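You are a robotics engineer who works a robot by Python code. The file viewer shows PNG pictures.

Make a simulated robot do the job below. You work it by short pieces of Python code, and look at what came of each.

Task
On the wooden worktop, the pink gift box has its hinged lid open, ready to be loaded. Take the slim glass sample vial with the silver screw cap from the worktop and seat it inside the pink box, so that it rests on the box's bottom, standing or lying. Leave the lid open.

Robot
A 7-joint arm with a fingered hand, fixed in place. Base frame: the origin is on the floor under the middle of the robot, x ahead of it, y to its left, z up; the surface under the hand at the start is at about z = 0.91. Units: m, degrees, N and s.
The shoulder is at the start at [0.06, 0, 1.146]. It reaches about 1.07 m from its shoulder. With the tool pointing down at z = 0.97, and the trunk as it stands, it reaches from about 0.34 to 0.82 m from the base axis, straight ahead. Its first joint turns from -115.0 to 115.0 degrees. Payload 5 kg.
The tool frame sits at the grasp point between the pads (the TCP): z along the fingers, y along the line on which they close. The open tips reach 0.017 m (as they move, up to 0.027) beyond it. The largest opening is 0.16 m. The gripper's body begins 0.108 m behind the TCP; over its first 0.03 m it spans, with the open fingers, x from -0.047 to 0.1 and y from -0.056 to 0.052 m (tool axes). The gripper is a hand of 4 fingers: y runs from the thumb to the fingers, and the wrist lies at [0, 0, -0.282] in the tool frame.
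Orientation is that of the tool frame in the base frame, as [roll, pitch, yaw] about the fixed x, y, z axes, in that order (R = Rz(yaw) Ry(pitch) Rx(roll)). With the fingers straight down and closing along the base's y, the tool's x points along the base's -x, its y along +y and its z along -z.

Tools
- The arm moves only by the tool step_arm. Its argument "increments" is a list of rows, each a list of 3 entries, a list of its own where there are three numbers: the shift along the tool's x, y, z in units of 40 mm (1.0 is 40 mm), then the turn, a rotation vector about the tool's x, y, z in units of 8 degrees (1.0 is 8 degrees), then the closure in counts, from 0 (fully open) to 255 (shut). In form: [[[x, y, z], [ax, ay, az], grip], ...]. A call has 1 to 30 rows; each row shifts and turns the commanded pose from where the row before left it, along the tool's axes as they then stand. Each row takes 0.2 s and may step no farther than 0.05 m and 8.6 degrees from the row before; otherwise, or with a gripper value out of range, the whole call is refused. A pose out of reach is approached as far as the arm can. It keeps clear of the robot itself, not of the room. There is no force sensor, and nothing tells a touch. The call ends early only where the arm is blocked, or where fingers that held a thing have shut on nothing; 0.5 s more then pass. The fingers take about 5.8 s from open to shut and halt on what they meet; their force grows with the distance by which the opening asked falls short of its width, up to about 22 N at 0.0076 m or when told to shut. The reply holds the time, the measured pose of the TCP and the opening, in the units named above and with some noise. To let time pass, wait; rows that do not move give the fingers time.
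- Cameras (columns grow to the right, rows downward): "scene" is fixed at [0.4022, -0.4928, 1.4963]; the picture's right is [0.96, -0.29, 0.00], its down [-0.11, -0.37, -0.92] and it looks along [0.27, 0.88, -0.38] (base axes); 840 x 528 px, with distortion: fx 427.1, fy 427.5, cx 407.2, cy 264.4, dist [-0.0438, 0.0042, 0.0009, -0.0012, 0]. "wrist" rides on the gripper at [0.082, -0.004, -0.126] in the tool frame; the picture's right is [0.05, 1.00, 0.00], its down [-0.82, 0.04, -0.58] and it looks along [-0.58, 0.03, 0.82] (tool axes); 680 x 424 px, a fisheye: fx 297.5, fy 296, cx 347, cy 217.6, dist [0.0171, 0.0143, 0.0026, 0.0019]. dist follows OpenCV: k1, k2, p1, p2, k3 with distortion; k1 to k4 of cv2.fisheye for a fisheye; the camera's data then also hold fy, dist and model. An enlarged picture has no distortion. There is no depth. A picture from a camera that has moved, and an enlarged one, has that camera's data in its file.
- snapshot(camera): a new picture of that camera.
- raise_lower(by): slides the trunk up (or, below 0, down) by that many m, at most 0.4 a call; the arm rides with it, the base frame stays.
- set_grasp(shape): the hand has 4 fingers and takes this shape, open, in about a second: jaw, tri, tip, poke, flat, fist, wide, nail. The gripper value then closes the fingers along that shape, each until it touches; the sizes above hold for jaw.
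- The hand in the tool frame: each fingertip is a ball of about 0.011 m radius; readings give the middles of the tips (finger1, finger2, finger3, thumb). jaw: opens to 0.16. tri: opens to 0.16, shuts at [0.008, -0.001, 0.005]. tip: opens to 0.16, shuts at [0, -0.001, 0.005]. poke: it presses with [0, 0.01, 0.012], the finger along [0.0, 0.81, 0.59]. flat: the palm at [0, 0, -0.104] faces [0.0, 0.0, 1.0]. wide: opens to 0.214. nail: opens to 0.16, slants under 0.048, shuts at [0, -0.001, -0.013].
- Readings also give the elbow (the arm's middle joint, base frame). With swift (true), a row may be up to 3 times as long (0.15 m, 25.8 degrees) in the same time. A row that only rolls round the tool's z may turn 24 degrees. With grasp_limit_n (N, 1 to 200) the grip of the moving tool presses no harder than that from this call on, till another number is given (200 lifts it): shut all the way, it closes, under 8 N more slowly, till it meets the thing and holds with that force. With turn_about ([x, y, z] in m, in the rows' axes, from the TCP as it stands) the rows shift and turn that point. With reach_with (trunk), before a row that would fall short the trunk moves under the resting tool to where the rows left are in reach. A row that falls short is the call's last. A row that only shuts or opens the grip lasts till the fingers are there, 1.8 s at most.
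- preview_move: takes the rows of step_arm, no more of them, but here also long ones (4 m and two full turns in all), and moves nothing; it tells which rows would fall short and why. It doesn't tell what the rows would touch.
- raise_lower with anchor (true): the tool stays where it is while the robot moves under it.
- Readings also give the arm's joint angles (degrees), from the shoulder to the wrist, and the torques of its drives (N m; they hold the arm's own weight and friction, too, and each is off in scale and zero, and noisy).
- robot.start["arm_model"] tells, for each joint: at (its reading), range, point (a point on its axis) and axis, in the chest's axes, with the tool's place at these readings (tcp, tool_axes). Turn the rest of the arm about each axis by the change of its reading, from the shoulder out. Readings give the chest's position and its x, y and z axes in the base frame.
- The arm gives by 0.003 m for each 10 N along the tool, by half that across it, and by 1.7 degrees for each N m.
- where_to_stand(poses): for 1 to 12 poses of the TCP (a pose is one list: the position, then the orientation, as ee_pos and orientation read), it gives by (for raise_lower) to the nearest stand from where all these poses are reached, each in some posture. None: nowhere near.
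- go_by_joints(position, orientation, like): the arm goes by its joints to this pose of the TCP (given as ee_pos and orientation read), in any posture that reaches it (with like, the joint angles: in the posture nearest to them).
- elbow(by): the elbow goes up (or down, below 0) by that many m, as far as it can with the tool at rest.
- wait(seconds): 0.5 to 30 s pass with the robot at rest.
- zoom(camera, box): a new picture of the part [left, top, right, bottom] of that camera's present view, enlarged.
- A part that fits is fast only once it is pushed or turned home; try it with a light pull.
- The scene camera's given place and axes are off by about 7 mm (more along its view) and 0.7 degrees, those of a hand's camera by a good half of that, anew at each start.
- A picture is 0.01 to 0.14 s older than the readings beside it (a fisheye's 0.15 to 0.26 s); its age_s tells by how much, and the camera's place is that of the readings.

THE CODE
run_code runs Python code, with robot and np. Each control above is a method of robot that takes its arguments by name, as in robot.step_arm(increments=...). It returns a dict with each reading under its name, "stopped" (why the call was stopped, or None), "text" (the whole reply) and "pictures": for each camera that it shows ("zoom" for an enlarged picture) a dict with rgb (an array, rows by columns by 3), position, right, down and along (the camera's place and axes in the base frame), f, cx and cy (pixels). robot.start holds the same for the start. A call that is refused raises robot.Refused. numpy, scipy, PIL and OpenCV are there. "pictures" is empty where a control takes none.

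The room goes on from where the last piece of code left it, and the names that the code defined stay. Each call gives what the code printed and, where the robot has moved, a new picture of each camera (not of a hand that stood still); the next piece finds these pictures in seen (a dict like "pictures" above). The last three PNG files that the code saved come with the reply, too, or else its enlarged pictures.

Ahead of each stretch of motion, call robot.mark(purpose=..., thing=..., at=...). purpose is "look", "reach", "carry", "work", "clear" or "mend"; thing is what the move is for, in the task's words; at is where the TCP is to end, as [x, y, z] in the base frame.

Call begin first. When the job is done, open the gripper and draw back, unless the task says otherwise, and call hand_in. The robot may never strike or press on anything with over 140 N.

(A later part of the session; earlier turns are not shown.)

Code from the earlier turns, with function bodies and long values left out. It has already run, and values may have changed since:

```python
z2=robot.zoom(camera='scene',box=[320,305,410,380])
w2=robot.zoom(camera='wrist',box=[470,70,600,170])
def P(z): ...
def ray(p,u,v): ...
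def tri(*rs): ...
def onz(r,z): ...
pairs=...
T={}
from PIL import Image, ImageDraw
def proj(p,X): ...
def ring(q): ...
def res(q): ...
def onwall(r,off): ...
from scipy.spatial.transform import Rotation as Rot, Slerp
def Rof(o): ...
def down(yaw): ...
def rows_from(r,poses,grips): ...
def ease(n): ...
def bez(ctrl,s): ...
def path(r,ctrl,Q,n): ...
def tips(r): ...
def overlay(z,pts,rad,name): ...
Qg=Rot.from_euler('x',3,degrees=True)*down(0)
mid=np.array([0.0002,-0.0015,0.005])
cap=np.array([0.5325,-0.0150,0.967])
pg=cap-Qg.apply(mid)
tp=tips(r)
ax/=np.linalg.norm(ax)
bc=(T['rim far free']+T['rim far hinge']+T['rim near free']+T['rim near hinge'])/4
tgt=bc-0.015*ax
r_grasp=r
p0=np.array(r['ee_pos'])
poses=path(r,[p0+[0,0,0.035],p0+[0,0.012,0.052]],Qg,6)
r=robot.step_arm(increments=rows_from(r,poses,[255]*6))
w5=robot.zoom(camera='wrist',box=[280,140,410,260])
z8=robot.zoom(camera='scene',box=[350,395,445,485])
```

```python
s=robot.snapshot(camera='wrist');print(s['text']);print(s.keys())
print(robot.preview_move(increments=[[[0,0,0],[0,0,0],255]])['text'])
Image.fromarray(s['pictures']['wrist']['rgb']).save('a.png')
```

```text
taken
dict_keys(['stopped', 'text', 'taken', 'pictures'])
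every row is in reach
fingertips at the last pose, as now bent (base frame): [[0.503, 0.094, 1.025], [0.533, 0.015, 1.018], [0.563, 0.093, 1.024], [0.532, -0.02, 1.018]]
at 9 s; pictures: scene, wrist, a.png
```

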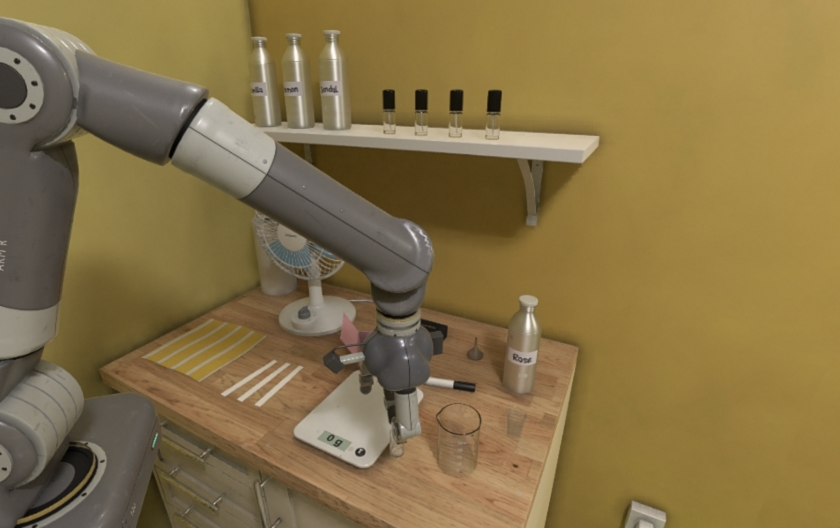

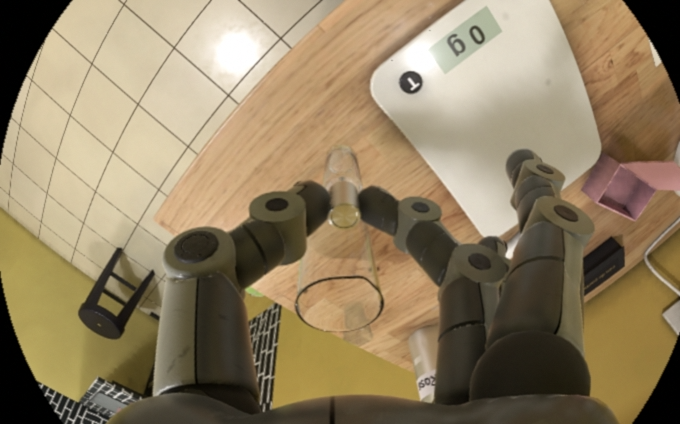

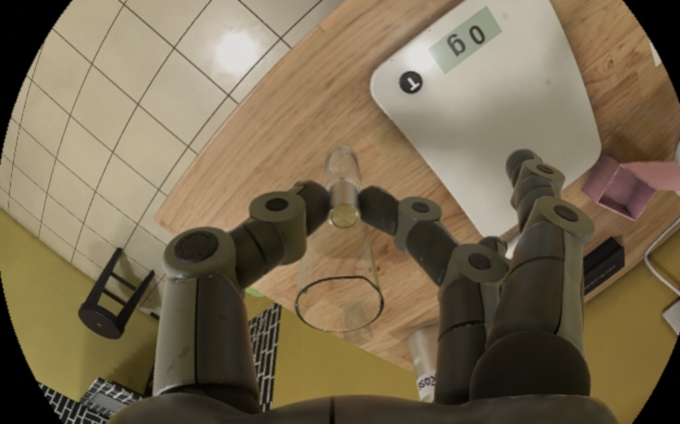

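```python
Rg=Rof(r_grasp['orientation'])
vb_tool=Rg.inv().apply(np.array([0.5333,-0.0154,0.909])-np.array(r_grasp['ee_pos']));print(vb_tool)
Qp=Rot.from_euler('z',-22,degrees=True)*Rot.from_euler('x',2,degrees=True)*down(0)
pp=np.array([tgt[0]+0.001,tgt[1],0.911])-Qp.apply(vb_tool);print(pp)
ph=np.array([pp[0],pp[1],1.018])
poses=path(r,[[0.556,0.18,1.03],ph],Qp,16)
rows=rows_from(r,poses,[255]*16)
pv=robot.preview_move(increments=rows);print(pv['text'])
if 'every row is in reach' in pv['text']:
    r=robot.step_arm(increments=rows);print(r['text'])
    w6=robot.zoom(camera='wrist',box=[260,70,470,250])
    z9=robot.zoom(camera='scene',box=[320,295,410,380])
```

```text
[ 0.     -0.0046  0.0628]
[0.5616 0.3398 0.974 ]
every row is in reach
fingertips at the last pose, as now bent (base frame): [[0.57, 0.439, 1.015], [0.568, 0.355, 1.011], [0.626, 0.417, 1.015], [0.555, 0.322, 1.012]]
time: 12.7
ee_pos: [0.5616, 0.3406, 1.016]
orientation: [178.0, 0.0, 157.9]
width: 0.0138
shape: tip
fingertips: [[0.0297, 0.0945, 0.0042], [-0.0002, 0.0163, 0.0064], [-0.03, 0.0951, 0.0039], [-0.0003, -0.0196, 0.0033]]
joint angles: [-29.6, 31.7, 5.6, 87.6, -21.4, 69.5, -51.7]
joint torques: [1.96, -28.85, 1.78, -10.71, 0.03, -0.09, -0.01]
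elbow: [0.2631, 0.1216, 1.4507]
joints allow a turn about the tool's z of: [320.0, -140.0]
trunk travel left (down, up): [-0.755, 0.235]
chest position: [0.0009, 0.0014, 1.1473]
chest axes: [[1.0, 0.0, -0.0001], [0.0, 1.0, -0.0003], [0.0001, 0.0003, 1.0]]
at 13 s; pictures: scene, wrist, 036_zoom.png, 037_zoom.png
```

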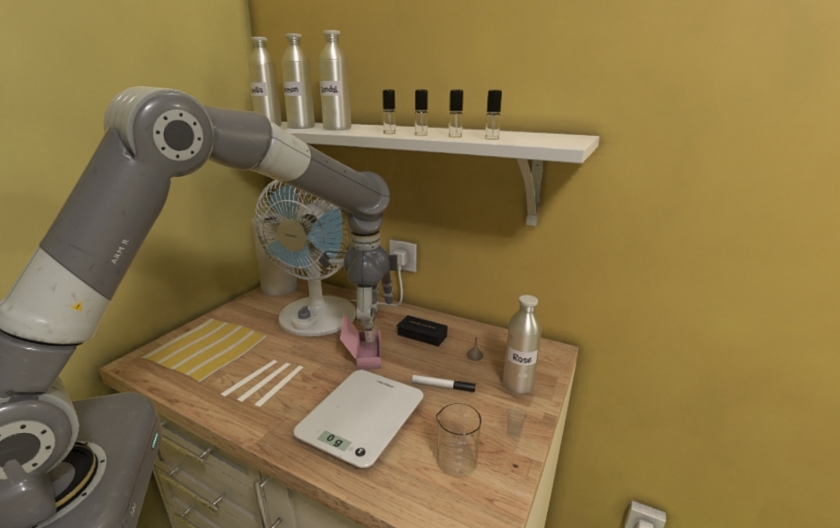

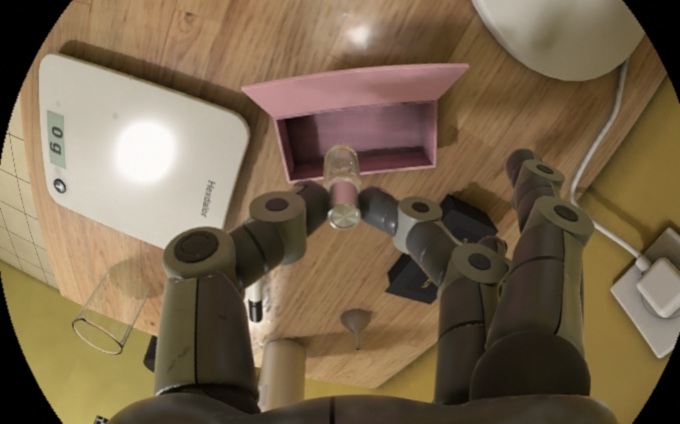

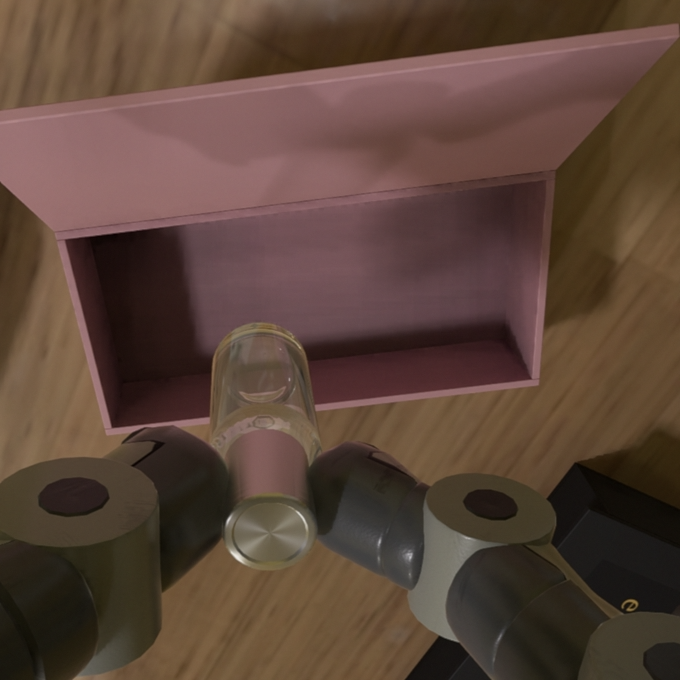

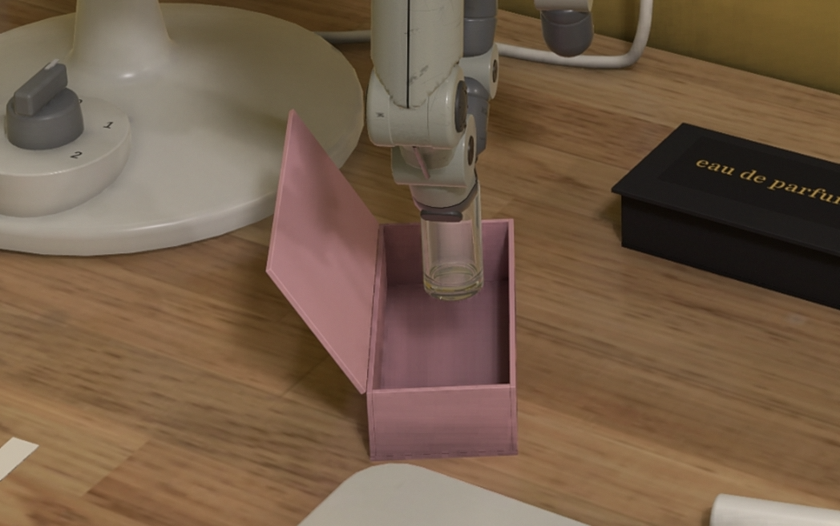

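```python
for k,uv in [('rim near hinge',(56,235)),('rim near free',(106,434)),('rim far free',(539,385)),('rim far hinge',(555,172))]:
    a,b=pairs[k]
    print(k,*tri(ray(P(a[0]),*a[1:]),ray(P(w6),*uv)),'|',tri(ray(P(b[0]),*b[1:]),ray(P(w6),*uv))[0])
print('floor far free',*tri(ray(P(z2),520,248),ray(P(w6),503,340)),tri(ray(P(w2),277,487),ray(P(w6),503,340))[0])
print('floor near free on z',[onz(ray(P(w6),122,382),z) for z in (.909,.911,.915)])
print('vial bottom',np.array(r['ee_pos'])+Rof(r['orientation']).apply(vb_tool))
za=robot.zoom(camera='scene',box=[350,345,390,375])
```

```text
rim near hinge [0.5237 0.3024 0.9383] [np.float64(0.001270865673335504), np.float64(0.001270865673335306)] | [0.5231 0.302  0.9368]
rim near free [0.5756 0.2902 0.9376] [np.float64(0.001220036316591289), np.float64(0.0012200363165912555)] | [0.5752 0.2901 0.9371]
rim far free [0.6022 0.4044 0.9358] [np.float64(0.0010084439789772013), np.float64(0.0010084439789776142)] | [0.601  0.4042 0.9362]
rim far hinge [0.55   0.4161 0.936 ] [np.float64(0.0016271833662110885), np.float64(0.0016271833662111132)] | [0.5491 0.4163 0.9348]
floor far free [0.5992 0.4018 0.9093] [np.float64(0.0008365064218703521), np.float64(0.0008365064218702296)] [0.5964 0.401  0.9136]
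floor near free on z [array([0.573, 0.292, 0.909]), array([0.5722, 0.2926, 0.911 ]), array([0.5706, 0.2938, 0.915 ])]
vial bottom [0.5607 0.3384 0.953 ]
at 13 s; pictures: 039_zoom.png
```

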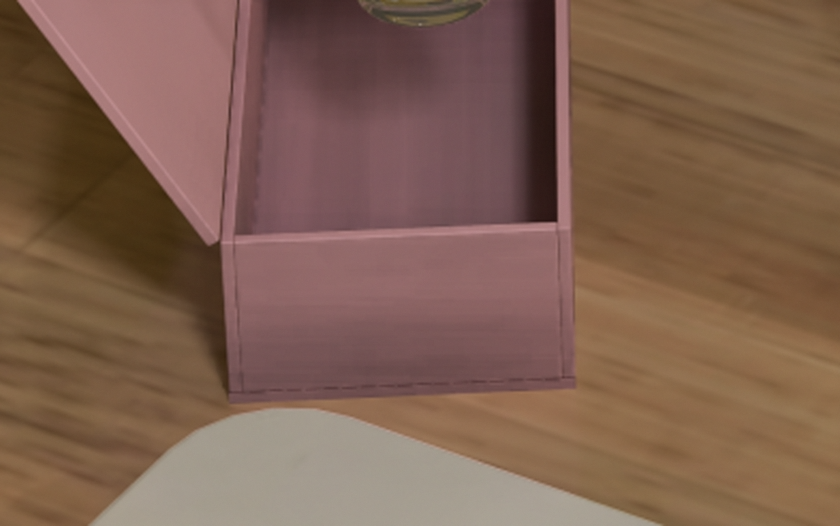

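```python
pe=np.array([0.5614,0.3404,0.9740])
robot.mark(purpose='carry',thing='slim glass sample vial',at=pe.tolist())
poses=path(r,[pe],Qp,8)
r=robot.step_arm(increments=rows_from(r,poses,[255]*8));print(r['text'])
w7=robot.zoom(camera='wrist',box=[280,140,410,260])
z10=robot.zoom(camera='scene',box=[320,295,410,380])
```

```text
time: 14.7
ee_pos: [0.5629, 0.3401, 0.9742]
orientation: [178.0, 0.0, 158.0]
width: 0.0138
shape: tip
fingertips: [[0.0297, 0.0945, 0.0042], [-0.0002, 0.0163, 0.0064], [-0.03, 0.0951, 0.0039], [-0.0003, -0.0196, 0.0033]]
joint angles: [-29.4, 34.3, 5.8, 89.9, -19.9, 63.6, -49.6]
joint torques: [1.9, -28.93, 1.92, -9.34, 0.14, -0.23, -0.09]
elbow: [0.2749, 0.127, 1.4422]
joints allow a turn about the tool's z of: [320.0, -140.0]
trunk travel left (down, up): [-0.755, 0.235]
chest position: [0.0009, 0.0013, 1.1473]
chest axes: [[1.0, 0.0, -0.0001], [0.0, 1.0, -0.0002], [0.0001, 0.0002, 1.0]]
at 15 s; pictures: scene, wrist, 041_zoom.png, 042_zoom.png
```

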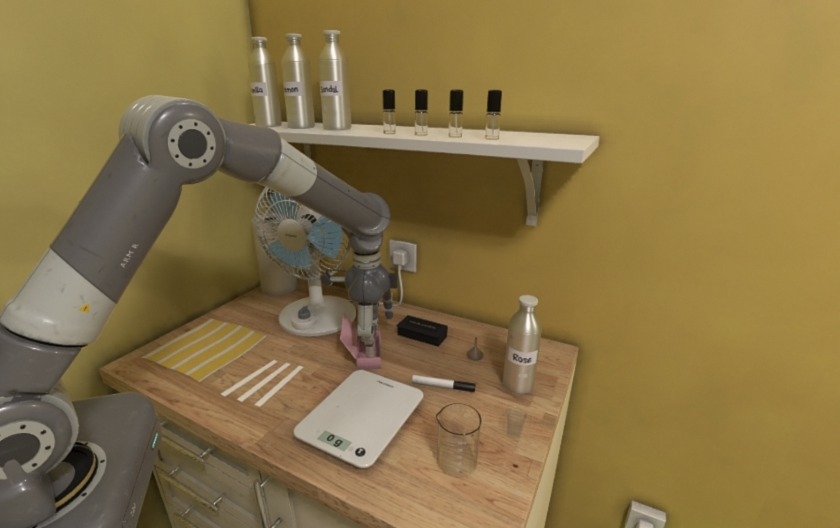

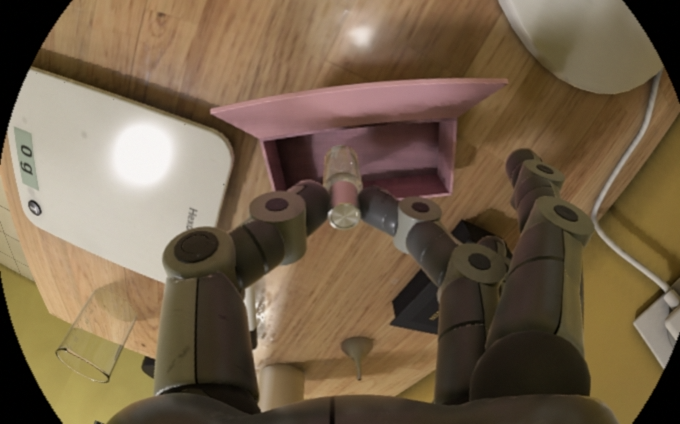

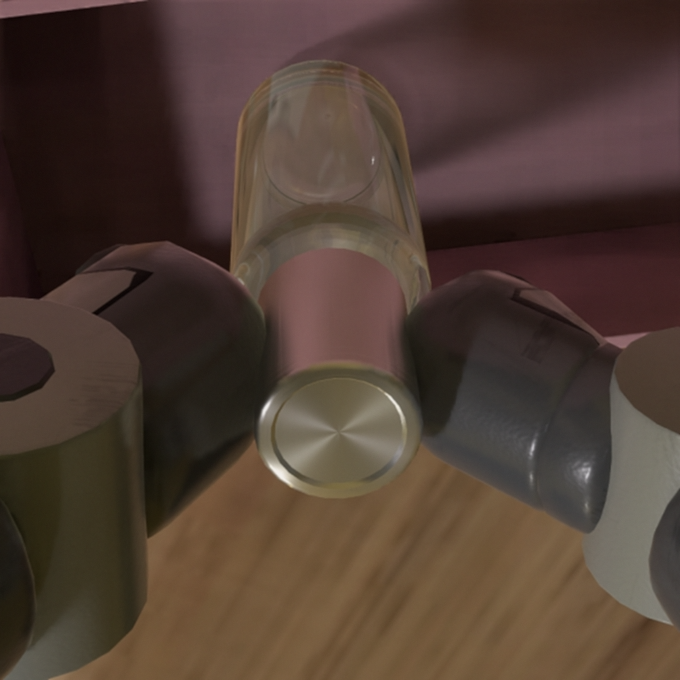

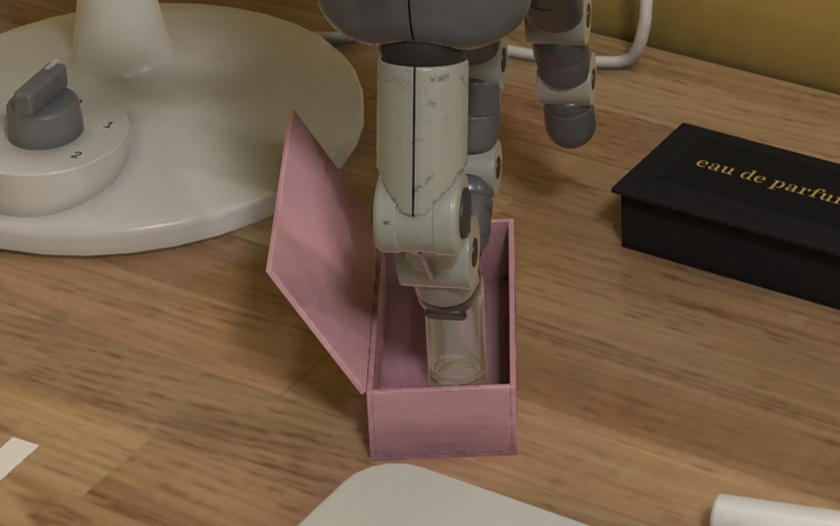

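```python
robot.mark(purpose='clear',thing='slim glass sample vial',at=r['ee_pos'])
r=robot.step_arm(increments=[[[0,0,0],[0,0,0],185]]);print(r['text'])
w7=robot.zoom(camera='wrist',box=[280,140,410,260])
z10=robot.zoom(camera='scene',box=[320,295,410,380])
```

```text
time: 16.3
ee_pos: [0.563, 0.3403, 0.9743]
orientation: [178.0, 0.0, 158.0]
width: 0.0432
shape: tip
fingertips: [[0.0301, 0.1247, -0.0145], [0.0, 0.0321, 0.0054], [-0.0297, 0.1239, -0.014], [-0.0005, -0.0348, 0.0038]]
joint angles: [-29.4, 34.3, 5.8, 89.9, -19.9, 63.6, -49.6]
joint torques: [1.73, -28.57, 1.8, -9.91, 0.08, -0.08, -0.16]
elbow: [0.2749, 0.127, 1.4422]
joints allow a turn about the tool's z of: [320.0, -140.0]
trunk travel left (down, up): [-0.755, 0.235]
chest position: [0.0009, 0.0013, 1.1473]
chest axes: [[1.0, 0.0, -0.0001], [0.0, 1.0, -0.0002], [0.0001, 0.0002, 1.0]]
at 16 s; pictures: scene, wrist, 045_zoom.png, 046_zoom.png
```

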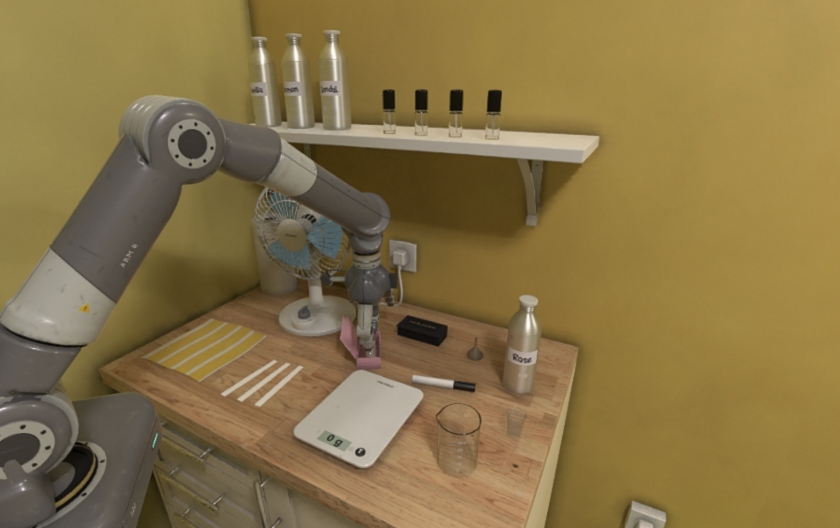

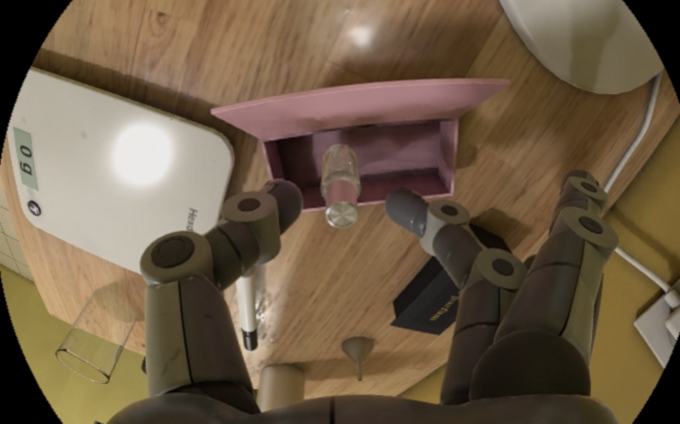

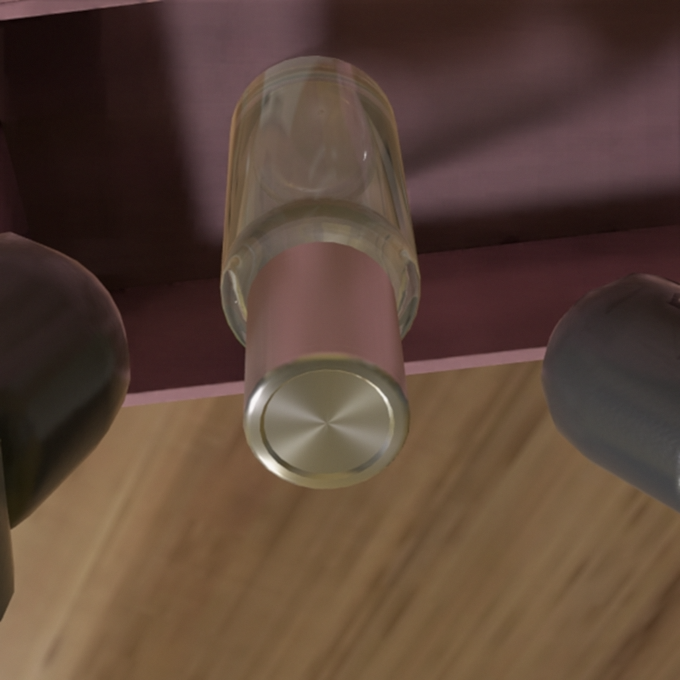

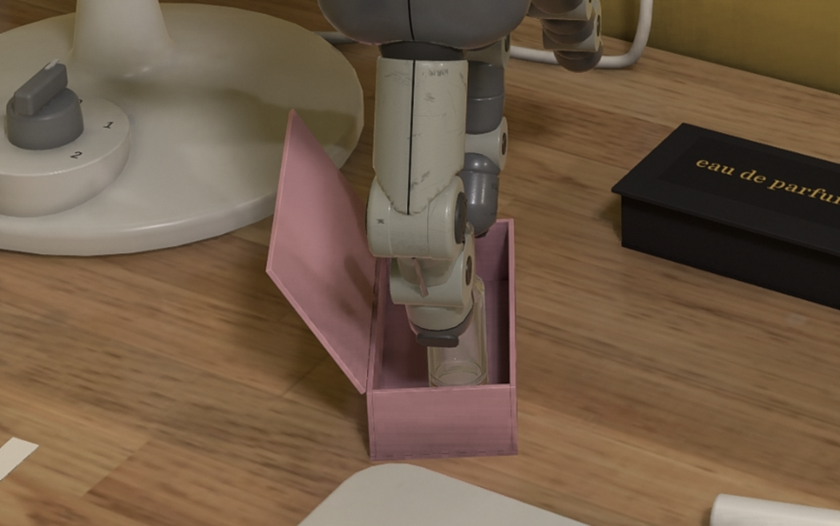

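```python
p0=np.array(r['ee_pos'])
offs=[(0,0,.004),(0,0,.014),(0,0,.027),(0,-.001,.039),(0,-.008,.048),(-.001,-.024,.054),(-.003,-.048,.060),(-.005,-.078,.068),(-.007,-.108,.080),(-.009,-.136,.093),(-.011,-.160,.106),(-.012,-.179,.117),(-.013,-.192,.124),(-.013,-.199,.128),(-.013,-.201,.129)]
poses=[(p0+o,Qp) for o in offs]
robot.mark(purpose='clear',thing='slim glass sample vial',at=poses[-1][0].tolist())
r=robot.step_arm(increments=rows_from(r,poses,[178,170,160]+[0]*12));print(r['text'])
z10=robot.zoom(camera='scene',box=[320,305,410,380])
z11=robot.zoom(camera='scene',box=[280,280,600,520])
```

```text
time: 19.7
ee_pos: [0.5485, 0.1394, 1.1047]
orientation: [178.4, 0.1, 157.9]
width: 0.1588
shape: tip
fingertips: [[0.0298, 0.1238, -0.0155], [-0.0003, 0.0913, 0.0063], [-0.0305, 0.1241, -0.0149], [-0.0008, -0.0925, 0.0046]]
joint angles: [-12.9, 13.5, 2.7, 100.9, -20.7, 76.1, -74.2]
joint torques: [2.27, -20.67, 1.74, -11.27, 0.08, 0.16, -0.05]
elbow: [0.1854, 0.0306, 1.5133]
joints allow a turn about the tool's z of: [350.0, -100.0]
trunk travel left (down, up): [-0.755, 0.235]
chest position: [0.0009, 0.0012, 1.1473]
chest axes: [[1.0, 0.0, -0.0001], [0.0, 1.0, -0.0001], [0.0001, 0.0001, 1.0]]
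at 20 s; pictures: scene, wrist, 049_zoom.png, 050_zoom.png
```

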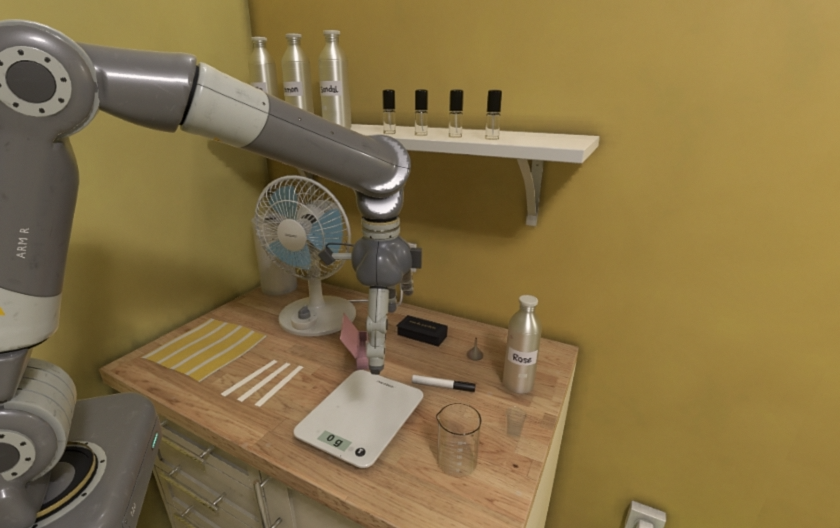

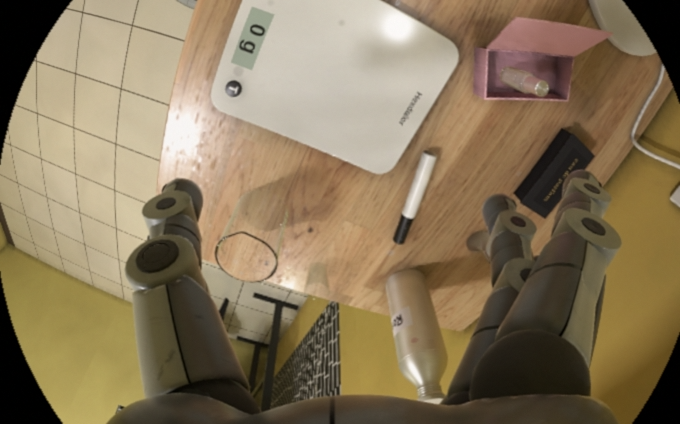

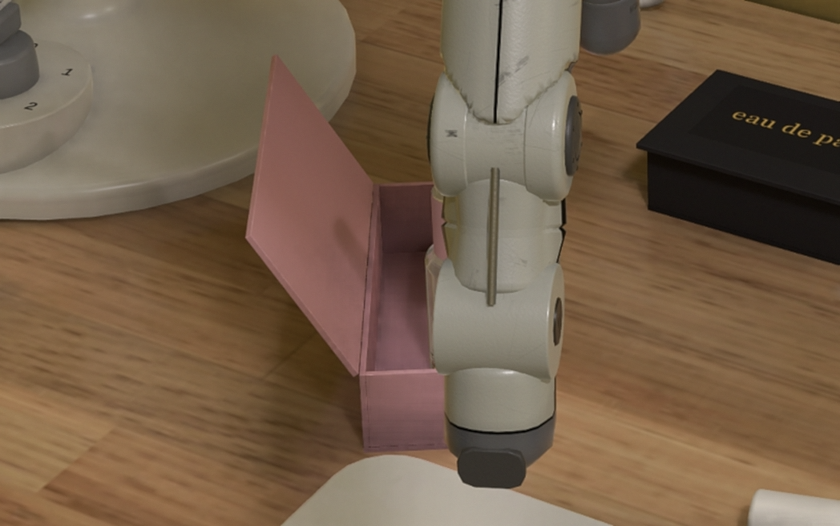

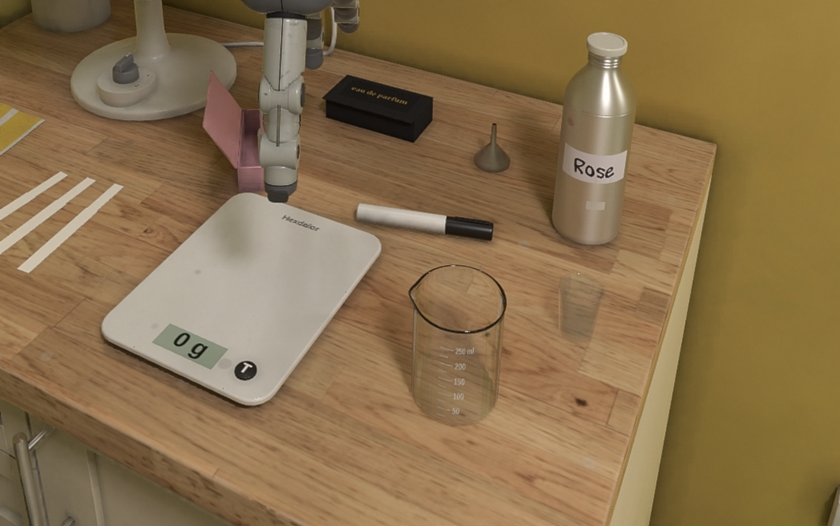

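```python
w8=robot.zoom(camera='wrist',box=[465,15,615,115])
overlay(w8,[np.array([.562,.338,.911]),np.array([.562,.338,.9805])],[.0001,.0001],'a.png')
```

```text
a.png [0.562 0.338 0.911] 149.15619109219574 450.16841804615
a.png [0.562  0.338  0.9805] 262.5705120272992 471.03302031760535
at 20 s; pictures: a.png
```

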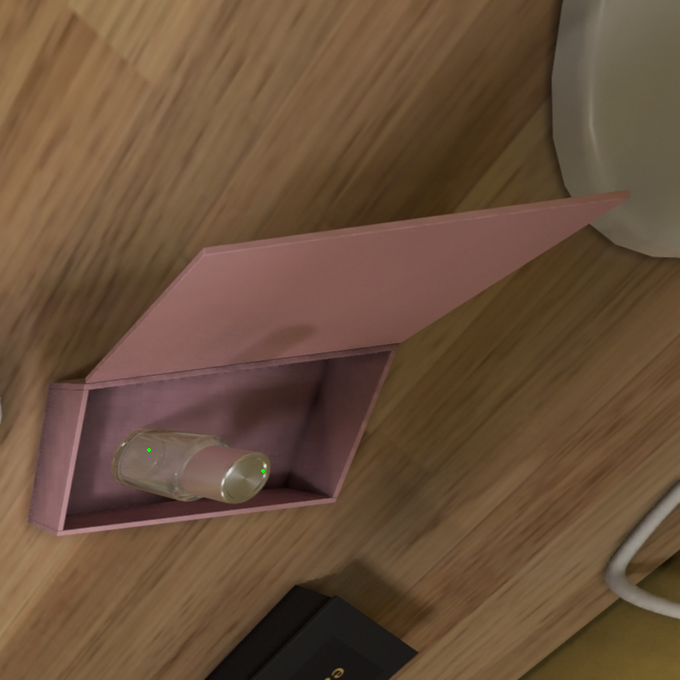

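```python
for k,uv,z in [('rim near hinge',(84,384),.938),('rim near free',(58,534),.938),('rim far free',(335,502),.937),('rim far hinge',(397,345),.937),('cap',(244,478),.9805),('base',(139,457),.911)]:
    print(k,onz(ray(P(w8),*uv),z),T.get(k) if 'rim' in k else '')
print('cap at release',onz(ray(P(w7),327,422),.9805))
```

```text
rim near hinge [0.5226 0.2984 0.938 ] [0.5238 0.3    0.9402]
rim near free [0.5746 0.2872 0.938 ] [0.5761 0.2897 0.9384]
rim far free [0.601  0.3997 0.937 ] [0.6023 0.4049 0.9358]
rim far hinge [0.5489 0.411  0.937 ] [0.55   0.414  0.9378]
cap [0.5622 0.332  0.9805] 
base [0.5633 0.3338 0.911 ] 
cap at release [0.5621 0.3367 0.9805]
at 20 s; pictures: none, as the robot has not moved
```

Request:
hand_in()

```text
Handed in.
```

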